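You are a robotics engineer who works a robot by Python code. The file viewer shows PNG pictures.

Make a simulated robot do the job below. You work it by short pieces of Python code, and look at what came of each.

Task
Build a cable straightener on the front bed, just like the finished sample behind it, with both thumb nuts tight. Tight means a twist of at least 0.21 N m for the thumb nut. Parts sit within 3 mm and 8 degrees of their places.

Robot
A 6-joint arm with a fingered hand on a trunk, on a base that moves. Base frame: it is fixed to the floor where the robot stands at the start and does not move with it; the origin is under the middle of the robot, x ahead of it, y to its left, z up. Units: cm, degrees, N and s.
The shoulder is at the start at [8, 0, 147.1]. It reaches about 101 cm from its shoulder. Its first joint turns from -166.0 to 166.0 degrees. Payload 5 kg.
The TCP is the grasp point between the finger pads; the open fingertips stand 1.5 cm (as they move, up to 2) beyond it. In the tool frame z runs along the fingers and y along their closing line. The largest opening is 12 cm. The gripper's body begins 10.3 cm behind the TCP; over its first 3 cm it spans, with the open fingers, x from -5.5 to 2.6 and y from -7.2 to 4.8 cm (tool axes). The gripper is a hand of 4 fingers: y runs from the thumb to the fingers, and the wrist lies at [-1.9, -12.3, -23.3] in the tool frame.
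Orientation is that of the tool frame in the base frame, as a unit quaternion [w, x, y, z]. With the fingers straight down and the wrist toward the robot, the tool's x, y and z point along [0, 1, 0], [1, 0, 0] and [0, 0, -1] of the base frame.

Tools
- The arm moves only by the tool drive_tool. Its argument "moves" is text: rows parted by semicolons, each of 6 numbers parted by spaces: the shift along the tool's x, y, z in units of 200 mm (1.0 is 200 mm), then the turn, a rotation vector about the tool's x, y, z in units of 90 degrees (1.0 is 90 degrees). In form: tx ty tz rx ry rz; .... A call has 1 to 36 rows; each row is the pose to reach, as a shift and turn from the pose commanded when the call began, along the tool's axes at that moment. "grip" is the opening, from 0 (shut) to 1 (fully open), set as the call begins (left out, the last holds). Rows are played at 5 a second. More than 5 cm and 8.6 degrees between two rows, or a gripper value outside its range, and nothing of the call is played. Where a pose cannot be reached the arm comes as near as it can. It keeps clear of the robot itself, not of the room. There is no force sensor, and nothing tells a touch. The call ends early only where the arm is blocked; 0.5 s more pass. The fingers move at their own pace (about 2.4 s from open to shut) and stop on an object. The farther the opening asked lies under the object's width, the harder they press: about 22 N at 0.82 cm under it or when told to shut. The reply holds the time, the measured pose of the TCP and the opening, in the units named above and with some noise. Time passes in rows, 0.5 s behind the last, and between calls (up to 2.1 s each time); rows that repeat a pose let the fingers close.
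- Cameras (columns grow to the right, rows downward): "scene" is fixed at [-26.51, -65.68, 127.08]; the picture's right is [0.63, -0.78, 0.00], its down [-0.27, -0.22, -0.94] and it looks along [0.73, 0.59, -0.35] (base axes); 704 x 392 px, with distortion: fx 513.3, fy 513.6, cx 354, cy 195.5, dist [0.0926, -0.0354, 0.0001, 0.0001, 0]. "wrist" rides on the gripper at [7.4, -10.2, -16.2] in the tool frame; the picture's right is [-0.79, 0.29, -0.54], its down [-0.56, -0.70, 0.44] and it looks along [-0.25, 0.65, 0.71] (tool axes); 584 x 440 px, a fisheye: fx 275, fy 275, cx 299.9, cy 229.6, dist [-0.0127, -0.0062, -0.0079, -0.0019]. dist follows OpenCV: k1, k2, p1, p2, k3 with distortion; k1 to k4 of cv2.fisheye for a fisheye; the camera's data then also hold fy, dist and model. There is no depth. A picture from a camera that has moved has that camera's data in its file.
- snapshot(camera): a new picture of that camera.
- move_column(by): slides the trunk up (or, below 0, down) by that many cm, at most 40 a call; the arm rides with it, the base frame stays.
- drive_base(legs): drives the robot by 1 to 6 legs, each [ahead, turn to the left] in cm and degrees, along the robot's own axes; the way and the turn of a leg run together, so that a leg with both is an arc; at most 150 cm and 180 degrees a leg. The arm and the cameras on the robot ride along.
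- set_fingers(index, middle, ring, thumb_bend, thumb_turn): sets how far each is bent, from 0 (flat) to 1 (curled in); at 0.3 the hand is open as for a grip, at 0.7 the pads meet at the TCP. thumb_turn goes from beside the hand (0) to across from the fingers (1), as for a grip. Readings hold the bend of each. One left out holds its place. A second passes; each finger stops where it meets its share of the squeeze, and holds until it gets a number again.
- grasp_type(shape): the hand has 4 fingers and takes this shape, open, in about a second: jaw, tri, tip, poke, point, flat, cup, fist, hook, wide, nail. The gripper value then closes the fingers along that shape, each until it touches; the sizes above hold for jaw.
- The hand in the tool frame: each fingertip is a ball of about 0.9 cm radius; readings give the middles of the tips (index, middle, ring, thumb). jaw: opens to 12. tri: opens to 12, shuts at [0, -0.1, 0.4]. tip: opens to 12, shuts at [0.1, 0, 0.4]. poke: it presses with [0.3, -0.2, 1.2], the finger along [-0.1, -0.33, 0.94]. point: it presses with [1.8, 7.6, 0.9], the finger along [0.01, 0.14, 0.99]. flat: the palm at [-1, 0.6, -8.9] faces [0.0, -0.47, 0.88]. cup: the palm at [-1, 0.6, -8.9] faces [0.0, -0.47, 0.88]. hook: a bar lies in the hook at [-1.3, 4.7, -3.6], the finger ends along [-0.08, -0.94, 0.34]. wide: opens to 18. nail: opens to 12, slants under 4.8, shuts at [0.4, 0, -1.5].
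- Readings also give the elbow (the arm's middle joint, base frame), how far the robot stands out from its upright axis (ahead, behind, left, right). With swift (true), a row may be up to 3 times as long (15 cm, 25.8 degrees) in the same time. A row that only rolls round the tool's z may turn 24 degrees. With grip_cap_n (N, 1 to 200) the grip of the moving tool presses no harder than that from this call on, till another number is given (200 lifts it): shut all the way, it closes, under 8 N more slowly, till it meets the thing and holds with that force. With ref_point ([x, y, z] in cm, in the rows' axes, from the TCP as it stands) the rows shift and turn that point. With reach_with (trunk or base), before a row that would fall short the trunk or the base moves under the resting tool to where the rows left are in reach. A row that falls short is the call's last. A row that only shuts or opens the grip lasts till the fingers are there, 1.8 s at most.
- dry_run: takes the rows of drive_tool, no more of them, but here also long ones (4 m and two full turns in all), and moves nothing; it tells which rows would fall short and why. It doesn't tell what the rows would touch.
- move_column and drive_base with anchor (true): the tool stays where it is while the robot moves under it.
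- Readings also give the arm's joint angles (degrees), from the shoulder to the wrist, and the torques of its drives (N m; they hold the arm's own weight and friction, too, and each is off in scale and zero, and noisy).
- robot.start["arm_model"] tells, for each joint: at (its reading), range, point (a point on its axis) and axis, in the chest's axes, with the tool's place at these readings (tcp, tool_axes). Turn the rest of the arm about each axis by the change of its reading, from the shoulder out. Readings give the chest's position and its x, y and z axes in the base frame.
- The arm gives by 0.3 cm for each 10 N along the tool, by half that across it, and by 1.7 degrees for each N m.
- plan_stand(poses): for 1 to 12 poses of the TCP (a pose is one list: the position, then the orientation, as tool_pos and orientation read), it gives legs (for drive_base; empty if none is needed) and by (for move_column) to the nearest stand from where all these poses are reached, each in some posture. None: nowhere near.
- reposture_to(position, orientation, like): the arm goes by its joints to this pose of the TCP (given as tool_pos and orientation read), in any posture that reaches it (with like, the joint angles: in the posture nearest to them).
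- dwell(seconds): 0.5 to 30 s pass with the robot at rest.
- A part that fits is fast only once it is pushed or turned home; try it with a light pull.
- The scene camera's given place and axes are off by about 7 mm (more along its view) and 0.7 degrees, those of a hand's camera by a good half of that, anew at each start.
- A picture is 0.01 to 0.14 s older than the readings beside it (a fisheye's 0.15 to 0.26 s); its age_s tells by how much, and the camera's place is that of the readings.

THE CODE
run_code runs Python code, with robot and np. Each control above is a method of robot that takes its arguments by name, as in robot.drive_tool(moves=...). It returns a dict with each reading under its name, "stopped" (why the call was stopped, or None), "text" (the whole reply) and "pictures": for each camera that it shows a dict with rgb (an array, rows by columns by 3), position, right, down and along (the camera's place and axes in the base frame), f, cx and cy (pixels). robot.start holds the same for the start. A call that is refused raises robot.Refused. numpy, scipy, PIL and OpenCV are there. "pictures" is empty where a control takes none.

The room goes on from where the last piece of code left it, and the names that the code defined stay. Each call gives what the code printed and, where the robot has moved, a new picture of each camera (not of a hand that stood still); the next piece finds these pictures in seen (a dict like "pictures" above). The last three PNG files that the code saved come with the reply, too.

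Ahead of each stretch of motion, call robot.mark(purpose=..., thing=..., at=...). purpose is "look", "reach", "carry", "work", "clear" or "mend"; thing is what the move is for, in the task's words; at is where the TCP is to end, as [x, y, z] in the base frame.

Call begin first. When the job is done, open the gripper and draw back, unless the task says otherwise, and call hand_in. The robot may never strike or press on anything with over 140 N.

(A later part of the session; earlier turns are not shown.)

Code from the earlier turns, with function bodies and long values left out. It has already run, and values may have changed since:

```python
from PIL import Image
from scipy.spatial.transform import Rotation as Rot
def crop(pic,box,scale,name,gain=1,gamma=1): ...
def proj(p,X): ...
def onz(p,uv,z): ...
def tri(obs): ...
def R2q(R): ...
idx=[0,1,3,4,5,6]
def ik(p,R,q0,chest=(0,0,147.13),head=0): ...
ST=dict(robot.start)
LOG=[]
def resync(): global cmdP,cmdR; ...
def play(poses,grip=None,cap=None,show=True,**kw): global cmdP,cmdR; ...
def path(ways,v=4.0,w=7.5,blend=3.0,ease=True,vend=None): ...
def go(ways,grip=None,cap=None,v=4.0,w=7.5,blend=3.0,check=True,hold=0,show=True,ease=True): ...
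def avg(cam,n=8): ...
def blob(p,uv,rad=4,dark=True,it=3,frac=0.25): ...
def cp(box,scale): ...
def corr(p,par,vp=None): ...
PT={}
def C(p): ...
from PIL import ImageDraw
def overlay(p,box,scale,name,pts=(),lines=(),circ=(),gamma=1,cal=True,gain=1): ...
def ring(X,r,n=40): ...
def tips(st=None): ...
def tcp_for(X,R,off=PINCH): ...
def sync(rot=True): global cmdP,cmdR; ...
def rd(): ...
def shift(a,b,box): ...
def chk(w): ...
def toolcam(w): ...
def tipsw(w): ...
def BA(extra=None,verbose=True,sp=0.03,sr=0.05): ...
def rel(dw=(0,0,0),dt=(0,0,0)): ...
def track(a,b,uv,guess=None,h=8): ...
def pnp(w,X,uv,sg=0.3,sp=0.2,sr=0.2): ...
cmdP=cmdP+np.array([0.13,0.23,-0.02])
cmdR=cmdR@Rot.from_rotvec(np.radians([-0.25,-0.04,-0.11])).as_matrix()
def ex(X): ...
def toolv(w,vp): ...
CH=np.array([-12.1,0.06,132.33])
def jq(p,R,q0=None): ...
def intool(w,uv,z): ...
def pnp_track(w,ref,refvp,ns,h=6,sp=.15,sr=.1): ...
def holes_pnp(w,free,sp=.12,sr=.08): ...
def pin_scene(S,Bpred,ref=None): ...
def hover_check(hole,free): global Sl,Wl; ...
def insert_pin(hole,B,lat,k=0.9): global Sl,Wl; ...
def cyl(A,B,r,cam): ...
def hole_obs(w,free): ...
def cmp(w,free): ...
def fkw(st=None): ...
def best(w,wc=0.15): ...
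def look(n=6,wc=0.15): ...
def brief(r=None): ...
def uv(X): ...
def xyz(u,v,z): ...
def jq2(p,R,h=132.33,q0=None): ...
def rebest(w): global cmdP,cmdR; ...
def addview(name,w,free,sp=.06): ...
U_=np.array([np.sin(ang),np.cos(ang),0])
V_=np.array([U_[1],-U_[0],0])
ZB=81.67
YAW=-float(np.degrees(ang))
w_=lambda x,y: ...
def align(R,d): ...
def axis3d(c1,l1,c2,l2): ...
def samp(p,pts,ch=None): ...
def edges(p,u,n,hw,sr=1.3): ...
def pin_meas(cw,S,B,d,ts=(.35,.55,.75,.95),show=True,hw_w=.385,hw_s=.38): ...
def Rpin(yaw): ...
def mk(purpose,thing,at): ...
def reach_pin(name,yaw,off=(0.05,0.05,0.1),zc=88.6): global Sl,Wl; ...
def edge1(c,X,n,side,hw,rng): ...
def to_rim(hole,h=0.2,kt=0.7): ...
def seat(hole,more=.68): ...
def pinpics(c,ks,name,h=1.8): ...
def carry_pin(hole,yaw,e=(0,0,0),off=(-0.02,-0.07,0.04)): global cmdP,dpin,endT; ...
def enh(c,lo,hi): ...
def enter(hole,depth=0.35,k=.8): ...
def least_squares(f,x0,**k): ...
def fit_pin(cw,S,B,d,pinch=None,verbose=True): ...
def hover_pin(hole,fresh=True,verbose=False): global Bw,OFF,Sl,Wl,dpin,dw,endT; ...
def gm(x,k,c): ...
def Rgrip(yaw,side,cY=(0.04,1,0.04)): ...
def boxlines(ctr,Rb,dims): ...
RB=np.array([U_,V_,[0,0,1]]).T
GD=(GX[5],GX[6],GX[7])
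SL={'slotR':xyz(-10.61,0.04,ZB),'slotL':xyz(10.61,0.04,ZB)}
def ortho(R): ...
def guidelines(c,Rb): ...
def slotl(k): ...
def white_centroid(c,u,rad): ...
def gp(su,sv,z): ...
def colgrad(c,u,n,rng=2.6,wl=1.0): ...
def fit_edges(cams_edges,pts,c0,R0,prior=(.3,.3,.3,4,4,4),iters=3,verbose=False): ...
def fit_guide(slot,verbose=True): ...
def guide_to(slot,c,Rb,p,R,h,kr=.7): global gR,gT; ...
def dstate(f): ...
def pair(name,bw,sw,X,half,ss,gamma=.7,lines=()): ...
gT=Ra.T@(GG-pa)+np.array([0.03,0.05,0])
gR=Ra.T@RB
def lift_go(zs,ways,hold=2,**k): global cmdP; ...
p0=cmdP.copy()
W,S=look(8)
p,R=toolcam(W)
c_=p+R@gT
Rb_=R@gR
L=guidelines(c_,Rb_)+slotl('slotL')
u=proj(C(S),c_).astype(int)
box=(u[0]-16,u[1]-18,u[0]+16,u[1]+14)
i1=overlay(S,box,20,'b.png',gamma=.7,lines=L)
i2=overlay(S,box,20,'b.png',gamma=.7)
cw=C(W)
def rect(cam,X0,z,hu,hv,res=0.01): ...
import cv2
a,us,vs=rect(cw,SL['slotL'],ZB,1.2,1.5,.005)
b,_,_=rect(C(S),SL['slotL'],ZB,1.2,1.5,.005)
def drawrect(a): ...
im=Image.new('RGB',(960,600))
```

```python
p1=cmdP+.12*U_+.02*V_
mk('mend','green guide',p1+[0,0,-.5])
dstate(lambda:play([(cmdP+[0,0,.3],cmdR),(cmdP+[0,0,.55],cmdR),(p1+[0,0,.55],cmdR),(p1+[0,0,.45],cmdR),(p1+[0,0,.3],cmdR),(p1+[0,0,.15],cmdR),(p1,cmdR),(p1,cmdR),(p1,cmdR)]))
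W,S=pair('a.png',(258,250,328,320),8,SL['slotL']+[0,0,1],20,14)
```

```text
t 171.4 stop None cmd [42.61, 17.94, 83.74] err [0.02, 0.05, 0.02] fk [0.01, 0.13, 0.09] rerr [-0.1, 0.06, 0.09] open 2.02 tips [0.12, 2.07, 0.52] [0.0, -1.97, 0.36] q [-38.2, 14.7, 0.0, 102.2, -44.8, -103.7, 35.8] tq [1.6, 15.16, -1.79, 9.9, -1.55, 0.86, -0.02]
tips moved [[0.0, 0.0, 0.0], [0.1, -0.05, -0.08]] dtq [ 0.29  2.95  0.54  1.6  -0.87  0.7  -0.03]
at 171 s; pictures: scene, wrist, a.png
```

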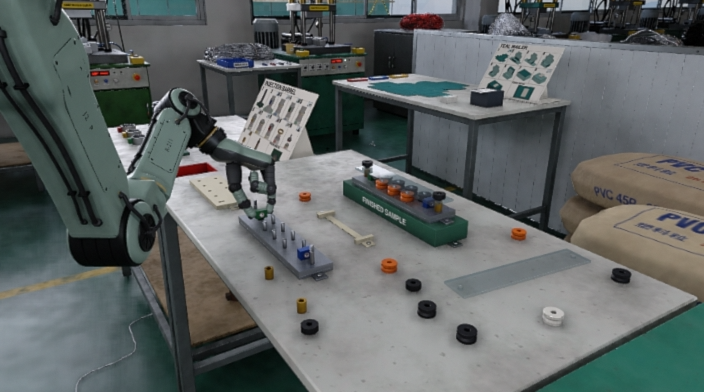

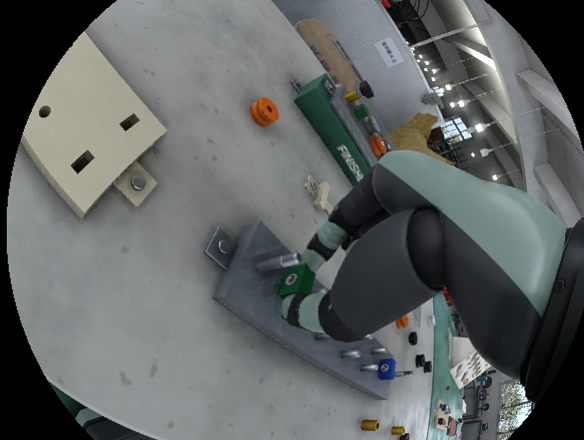

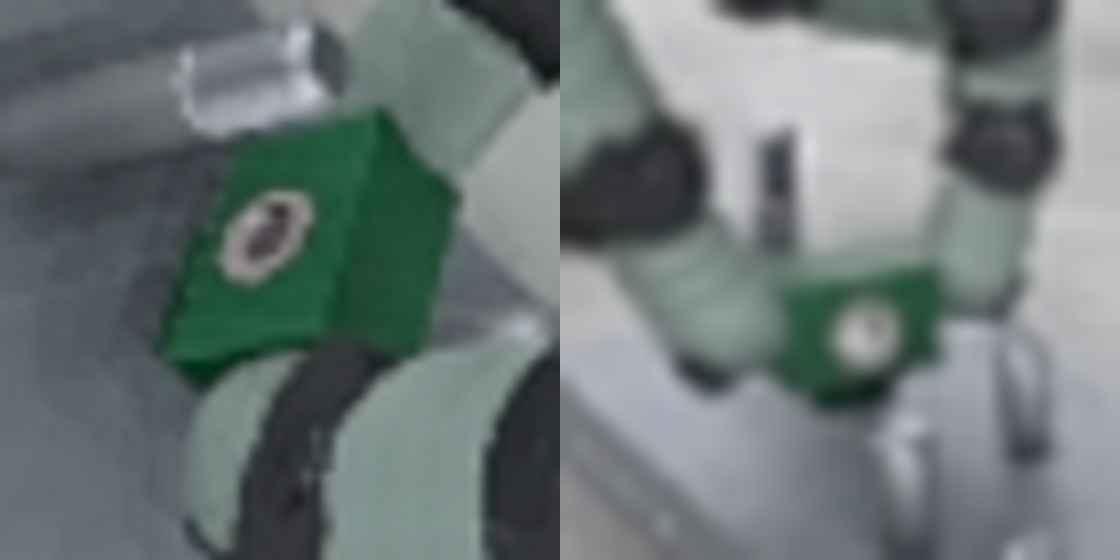

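```python
p0=cmdP.copy()
mk('carry','green guide',cmdP+[0,0,-.65])
dstate(lambda:play([(p0+[0,0,-z],cmdR) for z in (.2,.4,.55,.66,.66,.66)]))
W,S=pair('a.png',(258,250,328,320),8,SL['slotL']+[0,0,1],20,14)
```

```text
t 172.6 stop None cmd [42.61, 17.94, 83.08] err [0.07, 0.02, 0.37] fk [-0.01, -0.14, 0.18] rerr [-0.16, 0.15, 0.1] open 2.03 tips [0.12, 2.07, 0.52] [-0.03, -2.01, 0.38] q [-38.1, 14.4, 0.0, 101.6, -44.6, -103.0, 36.5] tq [2.17, 13.56, -1.7, 8.98, -1.21, 0.73, -0.06]
tips moved [[0.0, 0.0, 0.0], [-0.03, -0.04, 0.02]] dtq [ 0.57 -1.6   0.09 -0.92  0.34 -0.13 -0.04]
at 173 s; pictures: scene, wrist, a.png
```

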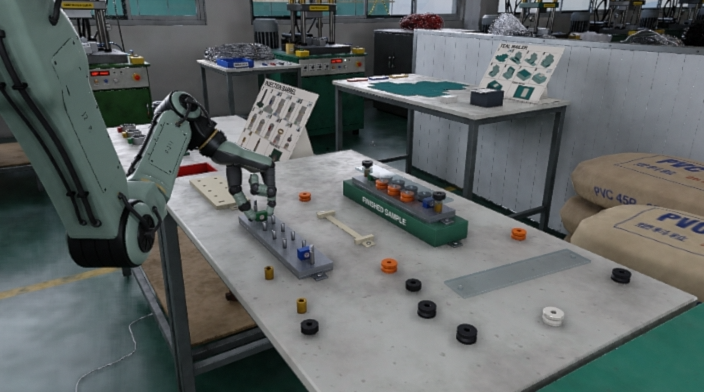

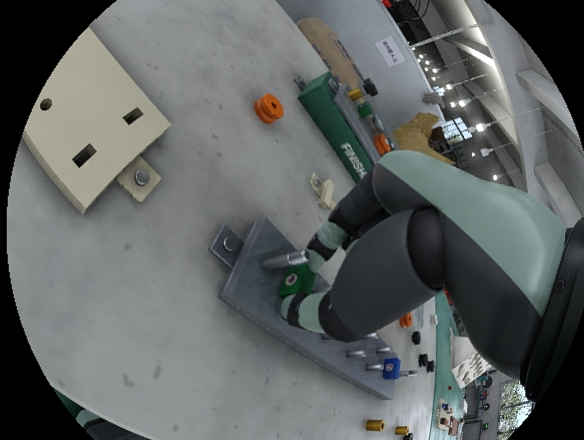

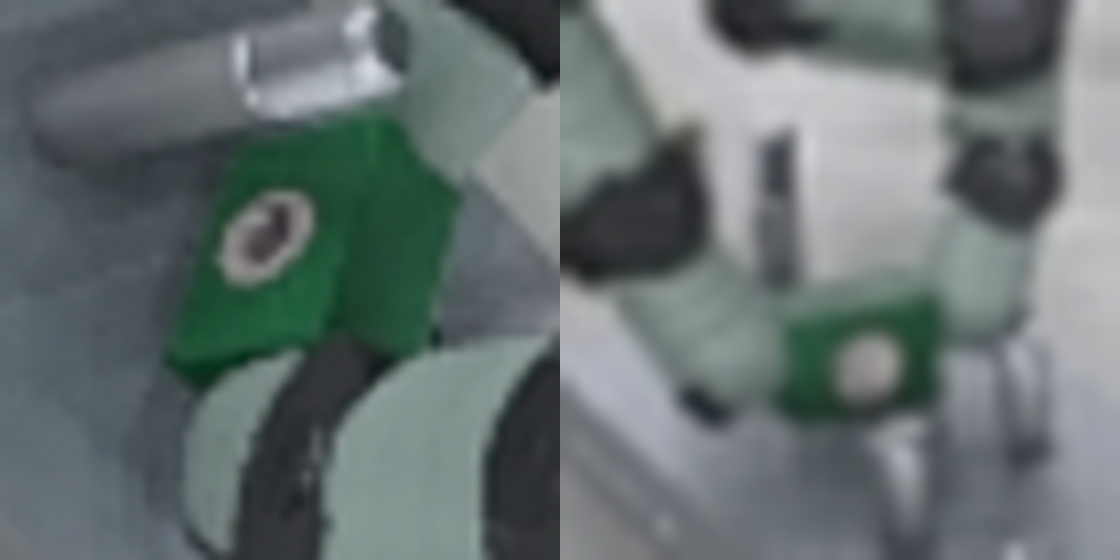

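```python
W,S=look(10)
ims=[]
for k in ('slotL','slotR'):
    u=proj(C(S),SL[k]).astype(int); box=(u[0]-14,u[1]-20,u[0]+14,u[1]+8)
    L=boxlines(SL[k],RB,GD)
    ims.append(overlay(S,box,16,'a.png',gamma=.7,lines=L,pts=[SL[k]+RB@[-.71,0,.82]])); 
    es=white_centroid(C(S),proj(C(S),SL[k]+RB@[-.71,0,.82]),3.2); print(k,es,proj(C(S),SL[k]+RB@[-.71,0,.82]))
im=Image.new('RGB',(ims[0].width*2,ims[0].height)); im.paste(ims[0],(0,0)); im.paste(ims[1],(ims[0].width,0)); im.save('a.png')
crop(S,(280,200,660,380),4,'b.png',gamma=.8)
```

```text
slotL [261.519 216.699] [261.634 216.835]
slotR [306.415 254.562] [306.482 254.527]
at 173 s; pictures: a.png, b.png
```

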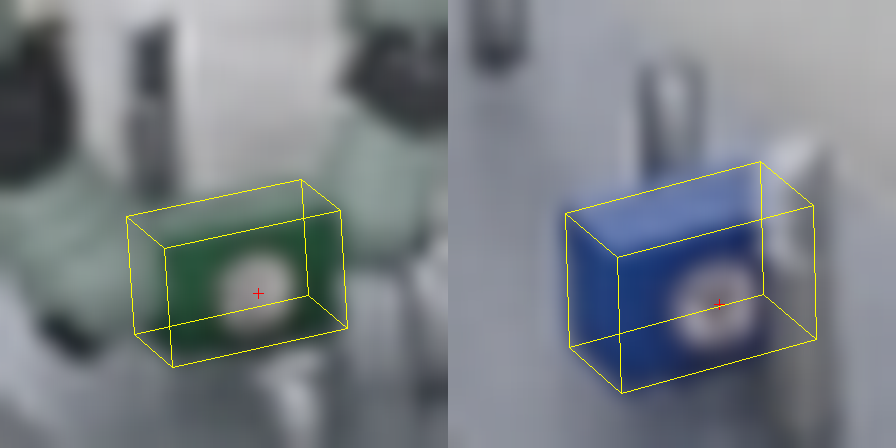

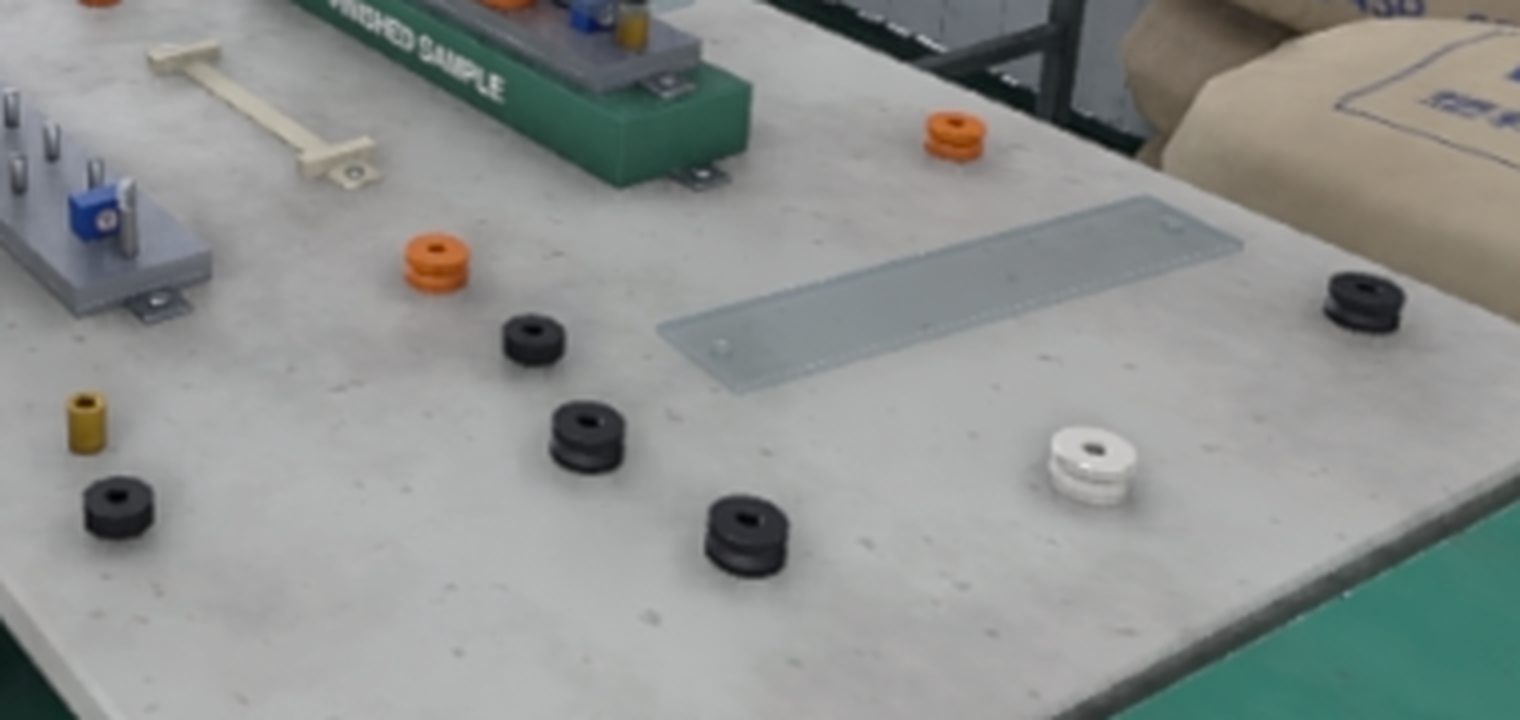

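```python
Sref=avg('scene',24); cs=C(Sref)
px=dict(or1=(388.5,261.5),or2=(518.2,230),bk1=(426.5,304.7),bk2=(466.5,329.2),bk3=(621,271.5),white=(553,311.7),nut1=(412.7,281.7),nut2=(309.1,323.3),or3=tuple(proj(cs,PT['or3'])))
ims=[]
for k,u in px.items():
    h=1.25 if 'nut' in k else 1.67
    X=onz(cs,np.array(u),80.02+h); r=1.4 if 'nut' in k else 1.525
    print(k,X.round(2))
    u0=np.array(u).astype(int); ims.append(overlay(Sref,(u0[0]-15,u0[1]-10,u0[0]+15,u0[1]+20),14,'a.png',gamma=.55,lines=[ring(X,r),ring(X-[0,0,h],r),ring(X,.42)]))
im=Image.new('RGB',(420*3,420*3))
for i,a in enumerate(ims): im.paste(a,(420*(i%3),420*(i//3)))
im.save('a.png')
```

```text
or1 [ 44.52 -15.47  81.69]
or2 [ 73.7  -28.15  81.69]
bk1 [ 36.57 -28.53  81.69]
bk2 [ 34.77 -36.42  81.69]
bk3 [ 68.21 -48.96  81.69]
white [ 47.6  -44.4   81.69]
nut1 [ 41.82 -22.56  81.27]
nut2 [ 21.44 -17.24  81.27]
or3 [60.49 22.   81.69]
at 173 s; pictures: a.png
```

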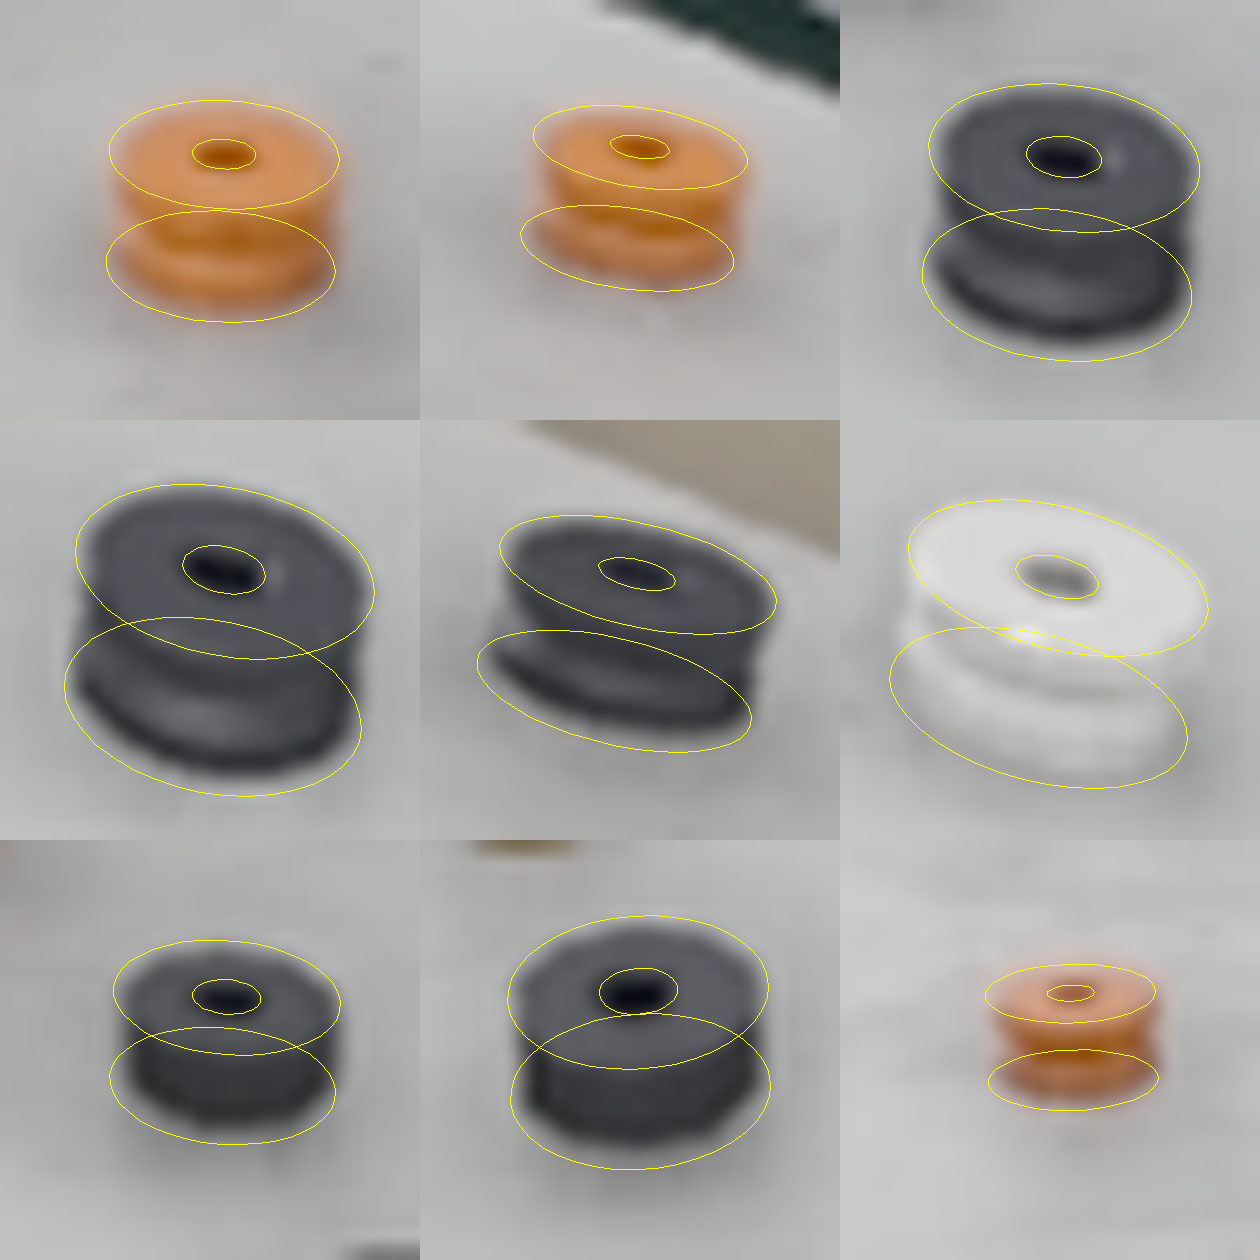

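```python
ZT=80.02
LP={}
for k,u in px.items():
    h=1.1 if 'nut' in k else 1.55
    b=blob(Sref,u,rad=2.6) ; LP[k]=onz(cs,b,ZT+h); print(k,np.round(u,1),b.round(2),LP[k].round(2))
print(PT['or3'])
def ikc(p,R,ch,head=-0.2):
    az=-np.degrees(np.arctan2(p[1]-ch[1],p[0]-ch[0]-8))
    for j5 in (0,-40,40):
        for j7 in (0,-90,90):
            q,e=ik(p,R,[az,20,0,90,j5,-80,j7],ch,head); q=(q+180)%360-180
            if e<.05 and q[3]>0 and q[5]<0: return q[idx].round(0).astype(int).tolist()
    return None
am=robot.start['arm_model']; print(am)
for k in ('or3','or2','bk3','white','bk2','or1'):
    for side in (20,):
        print(k,side,[(y,ikc(np.r_[LP[k][:2],81.7],Rgrip(y,side),CH)) for y in (-70,-50,-30,-18,10)])
```

```text
or1 [388.5 261.5] [388.64 261.63] [ 44.68 -15.39  81.57]
or2 [518.2 230. ] [518.51 230.29] [ 73.87 -28.17  81.57]
bk1 [426.5 304.7] [426.34 304.97] [ 36.65 -28.46  81.57]
bk2 [466.5 329.2] [466.26 329.53] [ 34.84 -36.36  81.57]
bk3 [621.  271.5] [621.05 271.51] [ 68.46 -48.92  81.57]
white [553.  311.7] [553.18 311.93] [ 47.75 -44.39  81.57]
nut1 [412.7 281.7] [412.83 282.05] [ 41.96 -22.5   81.12]
nut2 [309.1 323.3] [308.86 323.68] [ 21.5  -17.13  81.12]
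or3 [304.  193.4] [304.36 194.43] [60.27 21.66 81.57]
[60.504 22.01  81.685]
{'at': [-79.43, 46.01, 0.0, 74.93, -38.57, -108.41, 62.7], 'range': [[-164.0, 164.0], [-66.0, 124.0], [0.0, 0.0], [2.0, 147.0], [-164.0, 164.0], [-115.0, 115.0], [-172.0, 172.0]], 'point': [[7.99, -0.04, 10.51], [7.99, -0.03, 0.01], [9.61, 8.61, -8.47], [13.86, 31.41, -25.48], [15.94, 42.53, -23.2], [19.57, 62.02, -11.31], [23.79, 62.02, -16.9]], 'axis': [[0.0001, 0.0002, -1.0], [0.983, -0.1835, 0.0], [0.0, 0.0, 0.0], [0.983, -0.1835, 0.0], [0.1573, 0.843, 0.5143], [0.7097, -0.4587, 0.5347], [0.6018, 0.0002, -0.7986]], 'slides': [False, False, False, False, False, False, False], 'tcp': [31.87, 63.97, -34.61], 'tool_axes': [[-0.0001, 1.0, 0.0002], [1.0, 0.0001, 0.0], [0.0, 0.0002, -1.0]]}
or3 20 [(-70, None), (-50, None), (-30, [-31, 45, 47, -44, -89, 56]), (-18, [-31, 38, 60, -42, -84, 43]), (10, [-27, 28, 77, -29, -72, 13])]
or2 20 [(-70, None), (-50, None), (-30, None), (-18, None), (10, [21, 53, 32, 7, -41, -39])]
bk3 20 [(-70, None), (-50, None), (-30, None), (-18, None), (10, None)]
white 20 [(-70, [29, 36, 64, -40, -81, 36]), (-50, [32, 29, 76, -30, -72, 14]), (-30, [36, 25, 83, -14, -66, -10]), (-18, [39, 24, 84, -2, -64, -26]), (10, [47, 26, 80, 24, -69, -63])]
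bk2 20 [(-70, [28, 13, 100, -40, -92, 28]), (-50, [32, 8, 108, -28, -81, 9]), (-30, [38, 4, 112, -12, -74, -14]), (-18, [43, 4, 113, 0, -72, -30]), (10, [52, 6, 109, 26, -80, -64])]
or1 20 [(-70, [1, 19, 91, -47, -107, 48]), (-50, [1, 12, 101, -42, -96, 32]), (-30, [4, 6, 109, -32, -85, 14]), (-18, [8, 3, 113, -24, -79, 2]), (10, [18, 1, 116, 3, -73, -33])]
at 173 s; pictures: none, as the robot has not moved
```

```python
for p_,R_,r in LOG[-16:]:
    t=np.array(r['fingertips']); print(r['opening'],t[0],t[3],((t[0]+t[3])/2).round(2))
W,S=look(8); cw=C(W)
u=proj(cw,PT['or3']); print(u)
u0=u.astype(int)
X=PT['or3']
overlay(W,(u0[0]-30,u0[1]-25,u0[0]+22,u0[1]+27),16,'a.png',lines=[ring(X,1.5),ring(X-[0,0,1.6],1.5),ring(X,.42)],gamma=.8)
```

```text
2.73 [0.13 2.27 0.45] [-0.01 -2.36  0.35] [ 0.06 -0.04  0.4 ]
2.82 [0.05 2.23 0.55] [-0.01 -2.36  0.35] [ 0.02 -0.06  0.45]
2.31 [0.11 1.94 0.52] [ 0.02 -2.16  0.29] [ 0.06 -0.11  0.4 ]
2.29 [0.11 1.94 0.52] [ 0.02 -2.16  0.29] [ 0.06 -0.11  0.4 ]
2.27 [0.11 1.94 0.52] [ 0.02 -2.16  0.29] [ 0.06 -0.11  0.4 ]
2.27 [0.11 1.94 0.52] [ 0.02 -2.16  0.29] [ 0.06 -0.11  0.4 ]
2.29 [0.11 1.94 0.52] [ 0.07 -2.18  0.25] [ 0.09 -0.12  0.38]
2.35 [0.12 2.02 0.43] [-0.05 -2.06  0.27] [ 0.03 -0.02  0.35]
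4.05 [0.15 2.8  0.47] [-0.04 -3.11  0.36] [ 0.05 -0.16  0.42]
3.71 [0.15 2.8  0.47] [-0.07 -2.82  0.41] [ 0.04 -0.01  0.44]
2.02 [0.12 2.07 0.52] [ 0.05 -2.06  0.41] [0.08 0.   0.46]
2.01 [0.12 2.07 0.52] [-0.01 -1.89  0.38] [0.06 0.09 0.45]
2.01 [0.12 2.07 0.52] [-0.01 -1.89  0.38] [0.06 0.09 0.45]
2.03 [0.12 2.07 0.52] [-0.1  -1.92  0.44] [0.01 0.07 0.48]
2.02 [0.12 2.07 0.52] [ 0.   -1.97  0.36] [0.06 0.05 0.44]
2.03 [0.12 2.07 0.52] [-0.03 -2.01  0.38] [0.04 0.03 0.45]
[273.276 103.352]
at 173 s; pictures: a.png
```

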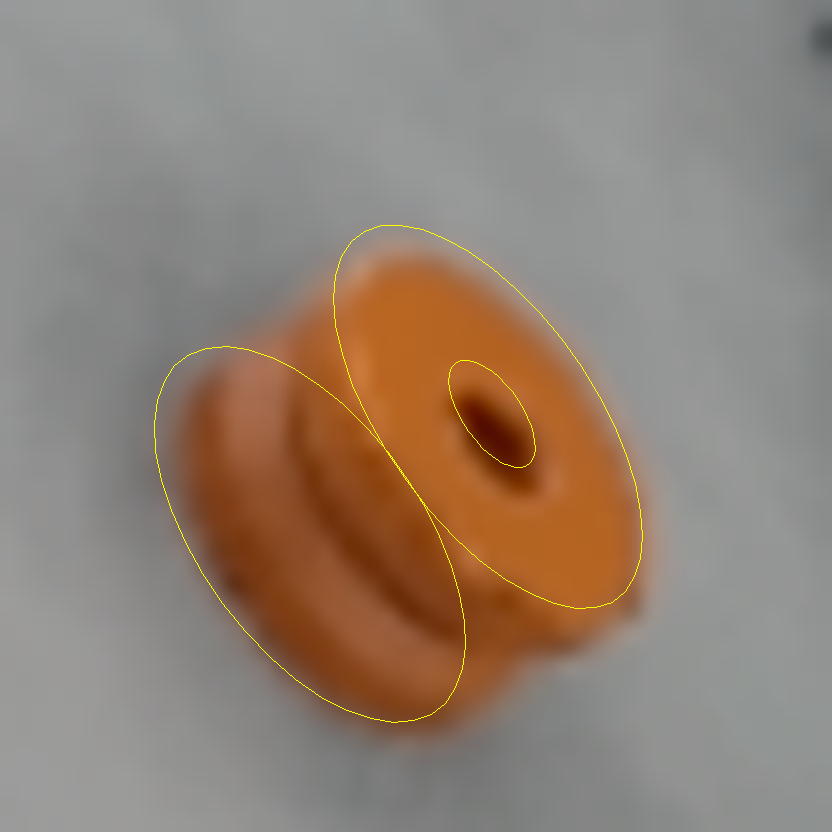

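```python
PC=np.array([.06,-.03,.43])
RH=1.52; RR=1.48
def pinchpose(X,R): return np.array(X,float)-R@PC
X3,_=tri([(cw,np.array([u0[0]-30+497/16-.5,u0[1]-25+443/16-.5])),(C(Sref),np.array([304.2,193.6]))]) if isinstance(tri([(cw,u),(C(Sref),np.array([304.2,193.6]))]),tuple) else (tri([(cw,np.array([u0[0]-30+497/16-.5,u0[1]-25+443/16-.5])),(C(Sref),np.array([304.2,193.6]))]),0)
print(X3)
LP['or3']=np.r_[X3[:2],ZT+RH]
assert np.linalg.norm(X3[:2]-PT['or3'][:2])<.5
RG=Rgrip(YAW,20)
mk('clear','green guide',cmdP+[0,0,5])
play([(cmdP+[0,0,.05],cmdR)]*4,grip=.37)
tgt=pinchpose(np.r_[LP['or3'][:2],ZT+1.25],RG)-[0,0,.05]
mk('reach','orange roller',tgt)
go([(cmdP+[0,0,5.6],cmdR),(tgt+[0,0,5.0],RG),(tgt,RG)],hold=2,v=3.5,blend=2.5)
W,S=pair('a.png',(243,235,343,335),7,LP['or3'],25,14,lines=[ring(LP['or3'],RR),ring(LP['or3'],.42)])
```

```text
[60.408 21.863 81.656]
t 174.8 stop None cmd [42.61, 17.94, 83.13] err [0.03, -0.04, 0.13] fk [0.08, 0.09, 0.1] rerr [-0.1, 0.06, 0.09] open 4.44 tips [0.04, 3.14, 0.46] [-0.05, -3.29, 0.46] q [-38.2, 14.4, 0.0, 101.5, -44.6, -102.9, 36.6] tq [0.98, 15.88, -2.64, 9.91, -1.52, 0.73, -0.04]
t 177.5 stop None cmd [60.45, 21.95, 81.65] err [0.01, 0.2, 0.05] fk [-0.01, 0.1, 0.12] rerr [-0.23, 0.14, -0.04] open 4.4 tips [0.04, 3.14, 0.46] [0.01, -3.31, 0.26] q [-31.2, 39.0, 0.0, 58.4, -42.2, -84.2, 43.9] tq [1.76, 24.15, -2.13, 10.45, -1.5, 0.63, 0.04]
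at 178 s; pictures: scene, wrist, a.png
```

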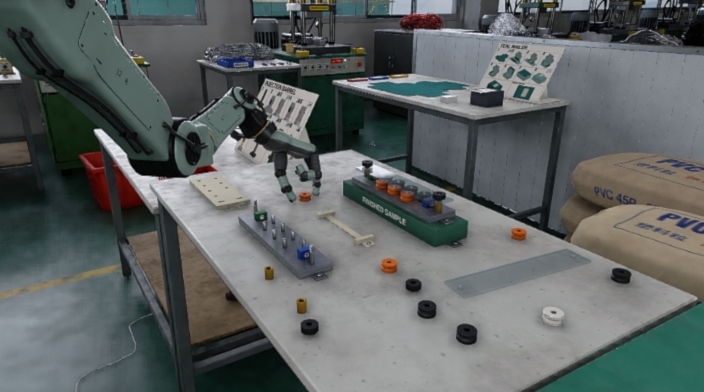

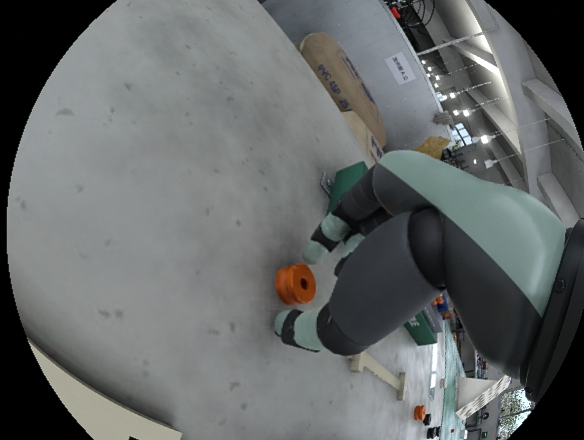

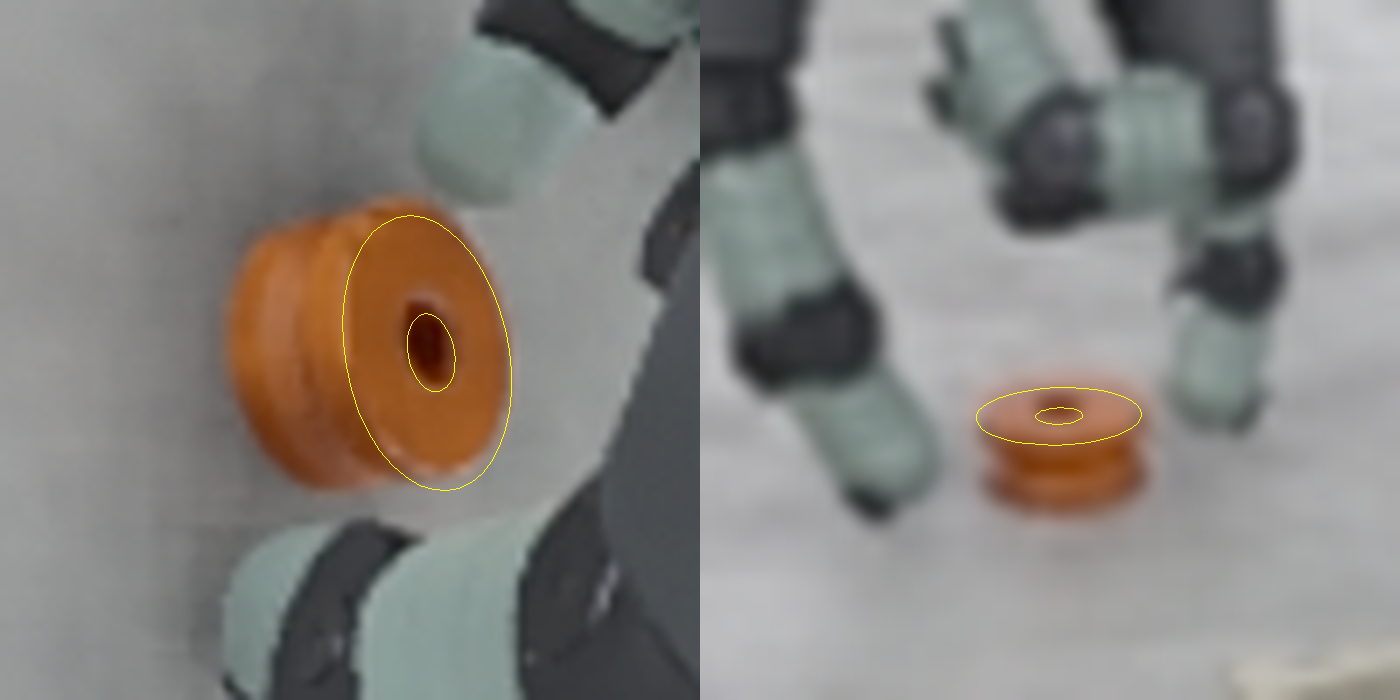

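```python
def fingerhide(cam,X,st,p,R,margin=.12):
    """true if X's image lies on the thumb (in front or not) or on the index tip"""
    t=np.array(st['fingertips']); o=cam['position']; d=X-o; L=np.linalg.norm(d); d=d/L
    for tip,dirn,r in ((t[3],np.array([0,-.55,-.83]),.98),(t[0],np.array([.05,.3,-.95]),.82)):
        for s in (0,.6,1.2,1.8,2.4,3.0):
            c=p+R@(tip+s*dirn); k=(c-o)@d
            if np.linalg.norm(c-o-k*d)<r+margin+.05*s and k<L+.3: return True
    return False
def fit_disc(cw,cs,c0,p,R,dims,free=False,tilt=3.,pos=.5,R0=None,useS=True,verbose=False,hide=None,wl=1.):
    """c0: top centre. dims=(r,h,rbore). returns top centre, axis"""
    R0=np.eye(3) if R0 is None else R0; x=np.zeros(8); dims=np.array(dims,float)
    def pose(x): return c0+x[:3],Rot.from_rotvec(np.radians([x[3],x[4],0])).as_matrix()@R0,dims+x[5:]
    def pt(x,kind,a):
        c,Rb,(r,h,rb)=pose(x); rr,z={'top':(r,0),'bore':(rb,0),'bot':(r,-h)}[kind]
        return c+Rb@np.array([rr*np.cos(a),rr*np.sin(a),z])
    for it in range(4):
        M=[]; c,Rb,_=pose(x)
        for cam in ([cw,cs] if useS else [cw]):
            fish=cam['model']=='fisheye'; v=Rb.T@(cam['position']-c); a0=np.arctan2(v[1],v[0])
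            spec=[('top',np.arange(95,266,10),.35),('bot',np.arange(-80,81,10),.4)]
            if fish: spec+=[('top',np.arange(-75,76,15),.8),('bore',np.arange(0,360,30),.4)]
            for kind,angs,sg in spec:
                for a in a0+np.radians(angs):
                    X=pt(x,kind,a)
                    if fingerhide(cam,X,ST,p,R) or (hide and hide(cam,X)): continue
                    u=proj(cam,X); d=proj(cam,pt(x,kind,a+.01))-u; n=np.array([d[1],-d[0]])/np.linalg.norm(d)
                    rng=(3.2 if it==0 else 2 if it==1 else 1.2) if fish else (1.3 if it<2 else .9)
                    if kind=='bore': rng=min(rng,2)
                    s,g=colgrad(cam,u,n,rng,wl)
                    if g>1.5: M.append((cam,kind,a,u+s*n,n,sg/np.sqrt(min(g,10)/10)))
        pr=np.array([pos,pos,pos,tilt,tilt]+[.2 if free else .012]*3)
        def f(x): return np.r_[[((proj(cam,pt(x,k,a))-u)@n)/sg for cam,k,a,u,n,sg in M],x/pr]
        s=least_squares(f,x,loss='soft_l1'); x=s.x
    sd=np.sqrt(np.diag(np.linalg.inv(s.jac.T@s.jac))); c,Rb,dm=pose(x)
    print('disc top',c.round(2),'axis',Rb[:,2].round(3),'dims',dm.round(2),'sd',sd[:5].round(2),'n',len(M),'rms',np.sqrt((s.fun**2).mean()).round(2))
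    global lastM; lastM=M
    return c,Rb,dm
def disclines(c,Rb,dm):
    t=np.linspace(0,2*np.pi,48); o=np.c_[np.cos(t),np.sin(t),0*t]
    return [c+(dm[0]*o)@Rb.T,c+(dm[2]*o)@Rb.T,c+(dm[0]*o-[0,0,dm[1]])@Rb.T]
def show2(cw,cs,X,lines,name='a.png',hw=42,sw=8,hs=17,ss=20,gamma=.7,pts=(),marks=True,both=False):
    ims=[]
    for cam,h,s in ((cw,hw,sw),(cs,hs,ss)):
        u=proj(cam,X).astype(int); box=(u[0]-h,u[1]-h,u[0]+h,u[1]+h)
        im=overlay(cam,box,s,name,lines=lines,gamma=gamma,cal=False,pts=pts); d=ImageDraw.Draw(im)
        if marks:
            for m in lastM:
                if m[0] is cam:
                    q=(m[3]+.5-np.array(box[:2]))*s; d.ellipse([q[0]-2,q[1]-2,q[0]+2,q[1]+2],fill='cyan')
        ims.append(im)
    im=Image.new('RGB',(ims[0].width+ims[1].width,max(i.height for i in ims))); im.paste(ims[0],(0,0)); im.paste(ims[1],(ims[0].width,0)); im.save(name)
W,S=look(8); cw=C(W); cs=C(S); p,R=toolcam(W)
c,Rb,dm=fit_disc(cw,cs,LP['or3']+[.1,.05,.05],p,R,(RR,RH,.43),free=True,tilt=.1)
show2(cw,cs,c-[0,0,.7],disclines(c,Rb,dm))
t=np.array(ST['fingertips']); print('pinch centre',p+R@(t[0]+t[3])/2,'in tool',R.T@(c-p),'off uv',RB.T@(c-(p+R@PC)))
```

```text
disc top [60.54 21.98 81.58] axis [-0.  0.  1.] dims [1.48 1.5  0.42] sd [0.01 0.02 0.02 0.1  0.1 ] n 93 rms 0.9
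pinch centre [60.36  21.985 81.376] in tool [0.01  0.094 0.162] off uv [0.042 0.111 0.276]
at 178 s; pictures: a.png
```

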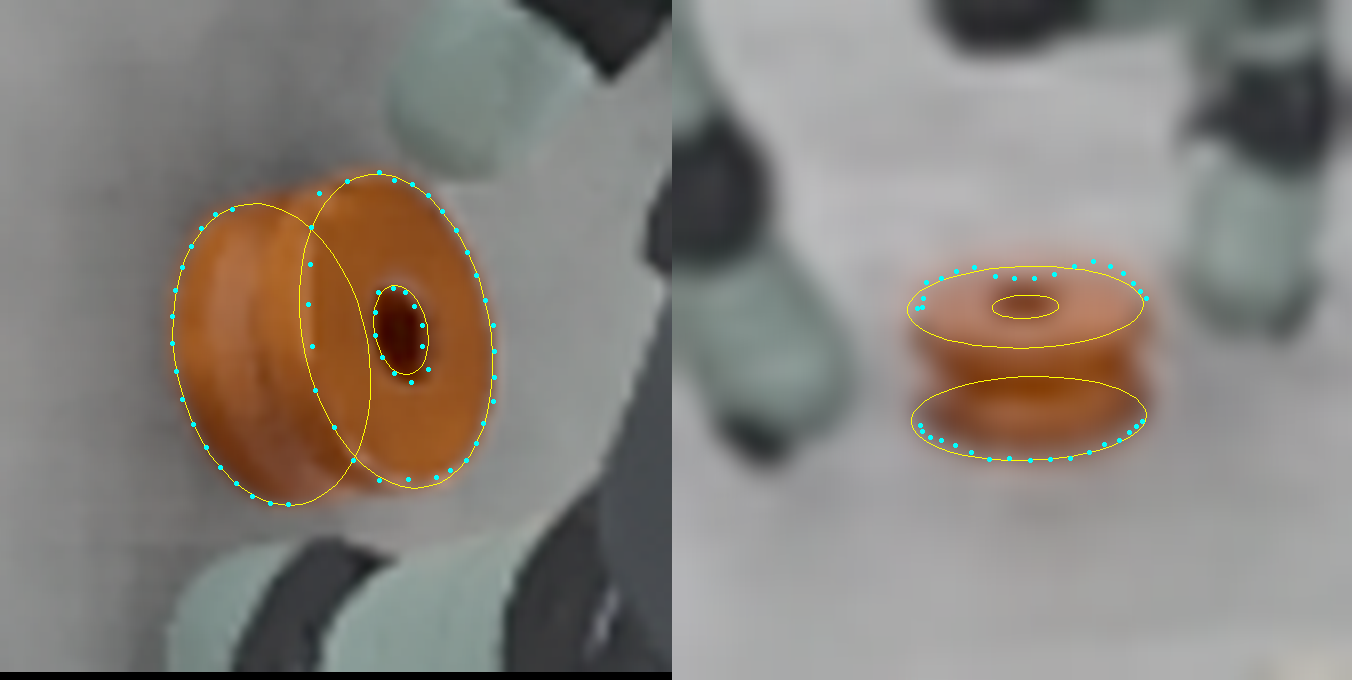

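```python
RD=(1.48,1.52,.42)
p1=cmdP+.1*V_+.03*U_+[0,0,-.08]
play([(p1,cmdR)]*7,grip=0,cap=7)
W,S=look(6); cw=C(W); cs=C(S); p,R=toolcam(W)
c,Rb,dm=fit_disc(cw,cs,c,p,R,RD,tilt=2)
show2(cw,cs,c-[0,0,.7],disclines(c,Rb,dm)); print('in tool',R.T@(c-p))
```

```text
t 179.4 stop None cmd [60.55, 21.94, 81.57] err [-0.01, 0.12, 0.19] fk [0.0, -0.04, 0.12] rerr [0.0, 0.0, 0.01] open 2.23 tips [0.26, 1.89, 0.51] [-0.11, -2.5, 0.36] q [-31.0, 39.1, 0.0, 58.1, -42.1, -84.0, 44.0] tq [0.9, 23.82, -1.54, 9.57, -1.29, 0.51, 0.0]
disc top [60.26 22.1  81.62] axis [-0.001 -0.007  1.   ] dims [1.47 1.51 0.4 ] sd [0.02 0.02 0.02 0.69 0.89] n 78 rms 1.03
in tool [ 0.062 -0.333  0.045]
at 179 s; pictures: scene, wrist, a.png
```

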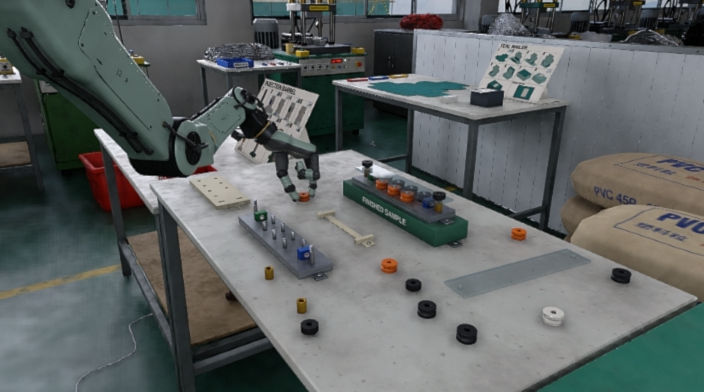

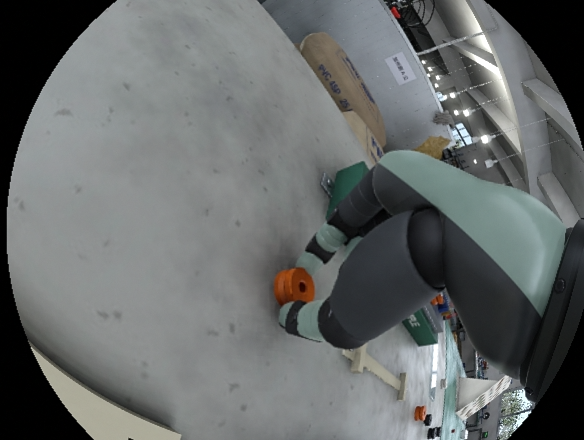

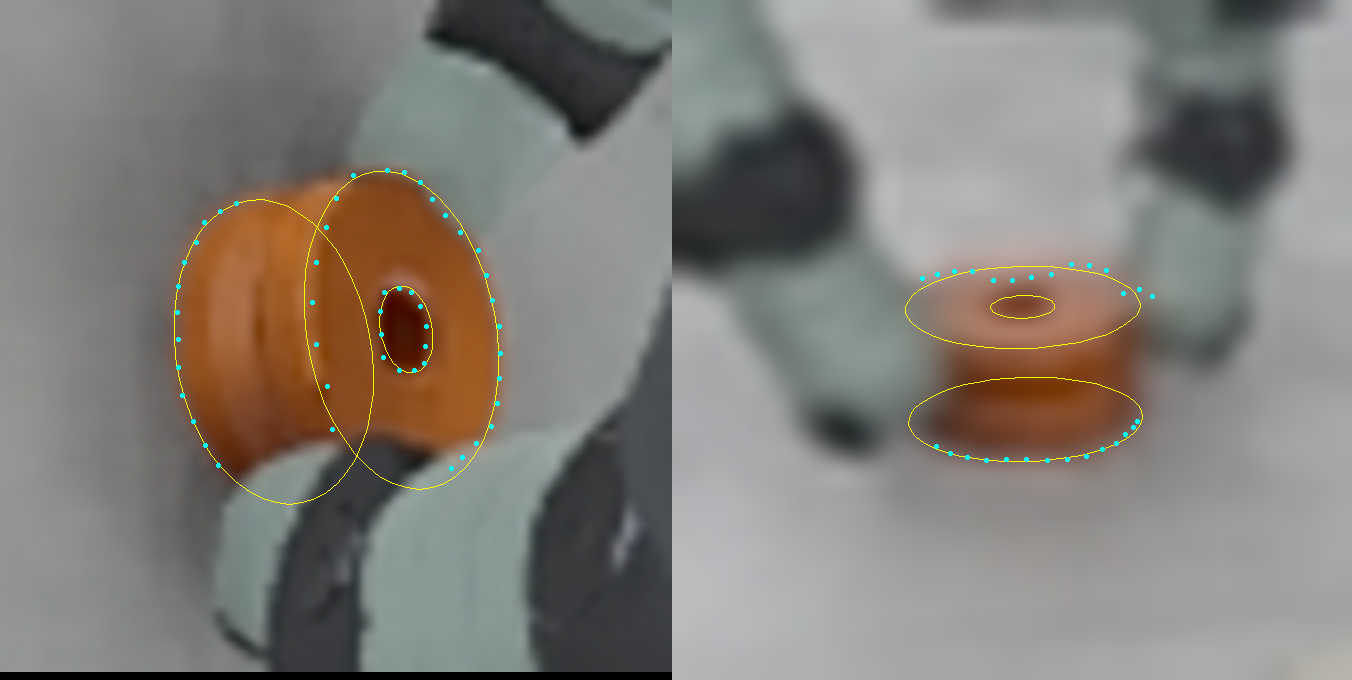

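```python
hT=R.T@(c-p); hR=R.T@Rb
PINTOP=ZB+1.87
def hover(k,Rt,gap,h=None,top=PINTOP,X=None):
    X=PT[k] if X is None else X
    return np.r_[X[:2],top+gap+(RD[1] if h is None else h)]-Rt@hT
tgt=hover('h_f1',RG,.45)
mk('carry','orange roller',tgt+[0,0,-2.3])
lift_go([.5,1.3],[(cmdP+[0,0,5.8],cmdR),(tgt+[0,0,1.8],RG),(tgt,RG)],v=3.2,blend=2.5)
W,S=look(8); cw=C(W); cs=C(S); p,R=toolcam(W)
c,Rb,dm=fit_disc(cw,cs,p+R@hT,p,R,RD,tilt=2,pos=.2,R0=R@hR)
def pinlines(k,top=PINTOP,r=.385):
    X=PT[k]; return [ring(np.r_[X[:2],ZB],r),ring(np.r_[X[:2],top],r)]
PINS=['h_b1','h_b2','h_b3','h_b4','h_f1','h_f2','h_f3']
show2(cw,cs,c-[0,0,1.7],disclines(c,Rb,dm)+sum([pinlines(k) for k in PINS],[]),hw=50,sw=7,hs=22,ss=16); print('in tool',R.T@(c-p),'off',RB.T@(c-Rb[:,2]*RD[1]-np.r_[PT['h_f1'][:2],PINTOP]))
show2(cw,cs,c-[0,0,1.7],[],name='b.png',hw=50,sw=7,hs=22,ss=16,marks=False)
```

```text
t 182.7 stop None cmd [39.65, 12.74, 85.59] err [0.09, 0.07, 0.12] fk [0.09, 0.01, 0.08] rerr [-0.11, 0.2, 0.1] open 2.14 tips [0.26, 1.89, 0.51] [-0.07, -2.5, 0.37] q [-35.0, 8.2, 0.0, 114.3, -44.7, -105.0, 29.4] tq [1.06, 13.66, -1.91, 9.54, -1.37, 0.8, -0.01]
disc top [39.45 12.96 85.52] axis [-0.015  0.006  1.   ] dims [1.47 1.52 0.4 ] sd [0.02 0.02 0.02 0.71 0.9 ] n 77 rms 1.21
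in tool [ 0.126 -0.328  0.083] off [0.09  0.101 0.463]
at 183 s; pictures: scene, wrist, a.png, b.png
```

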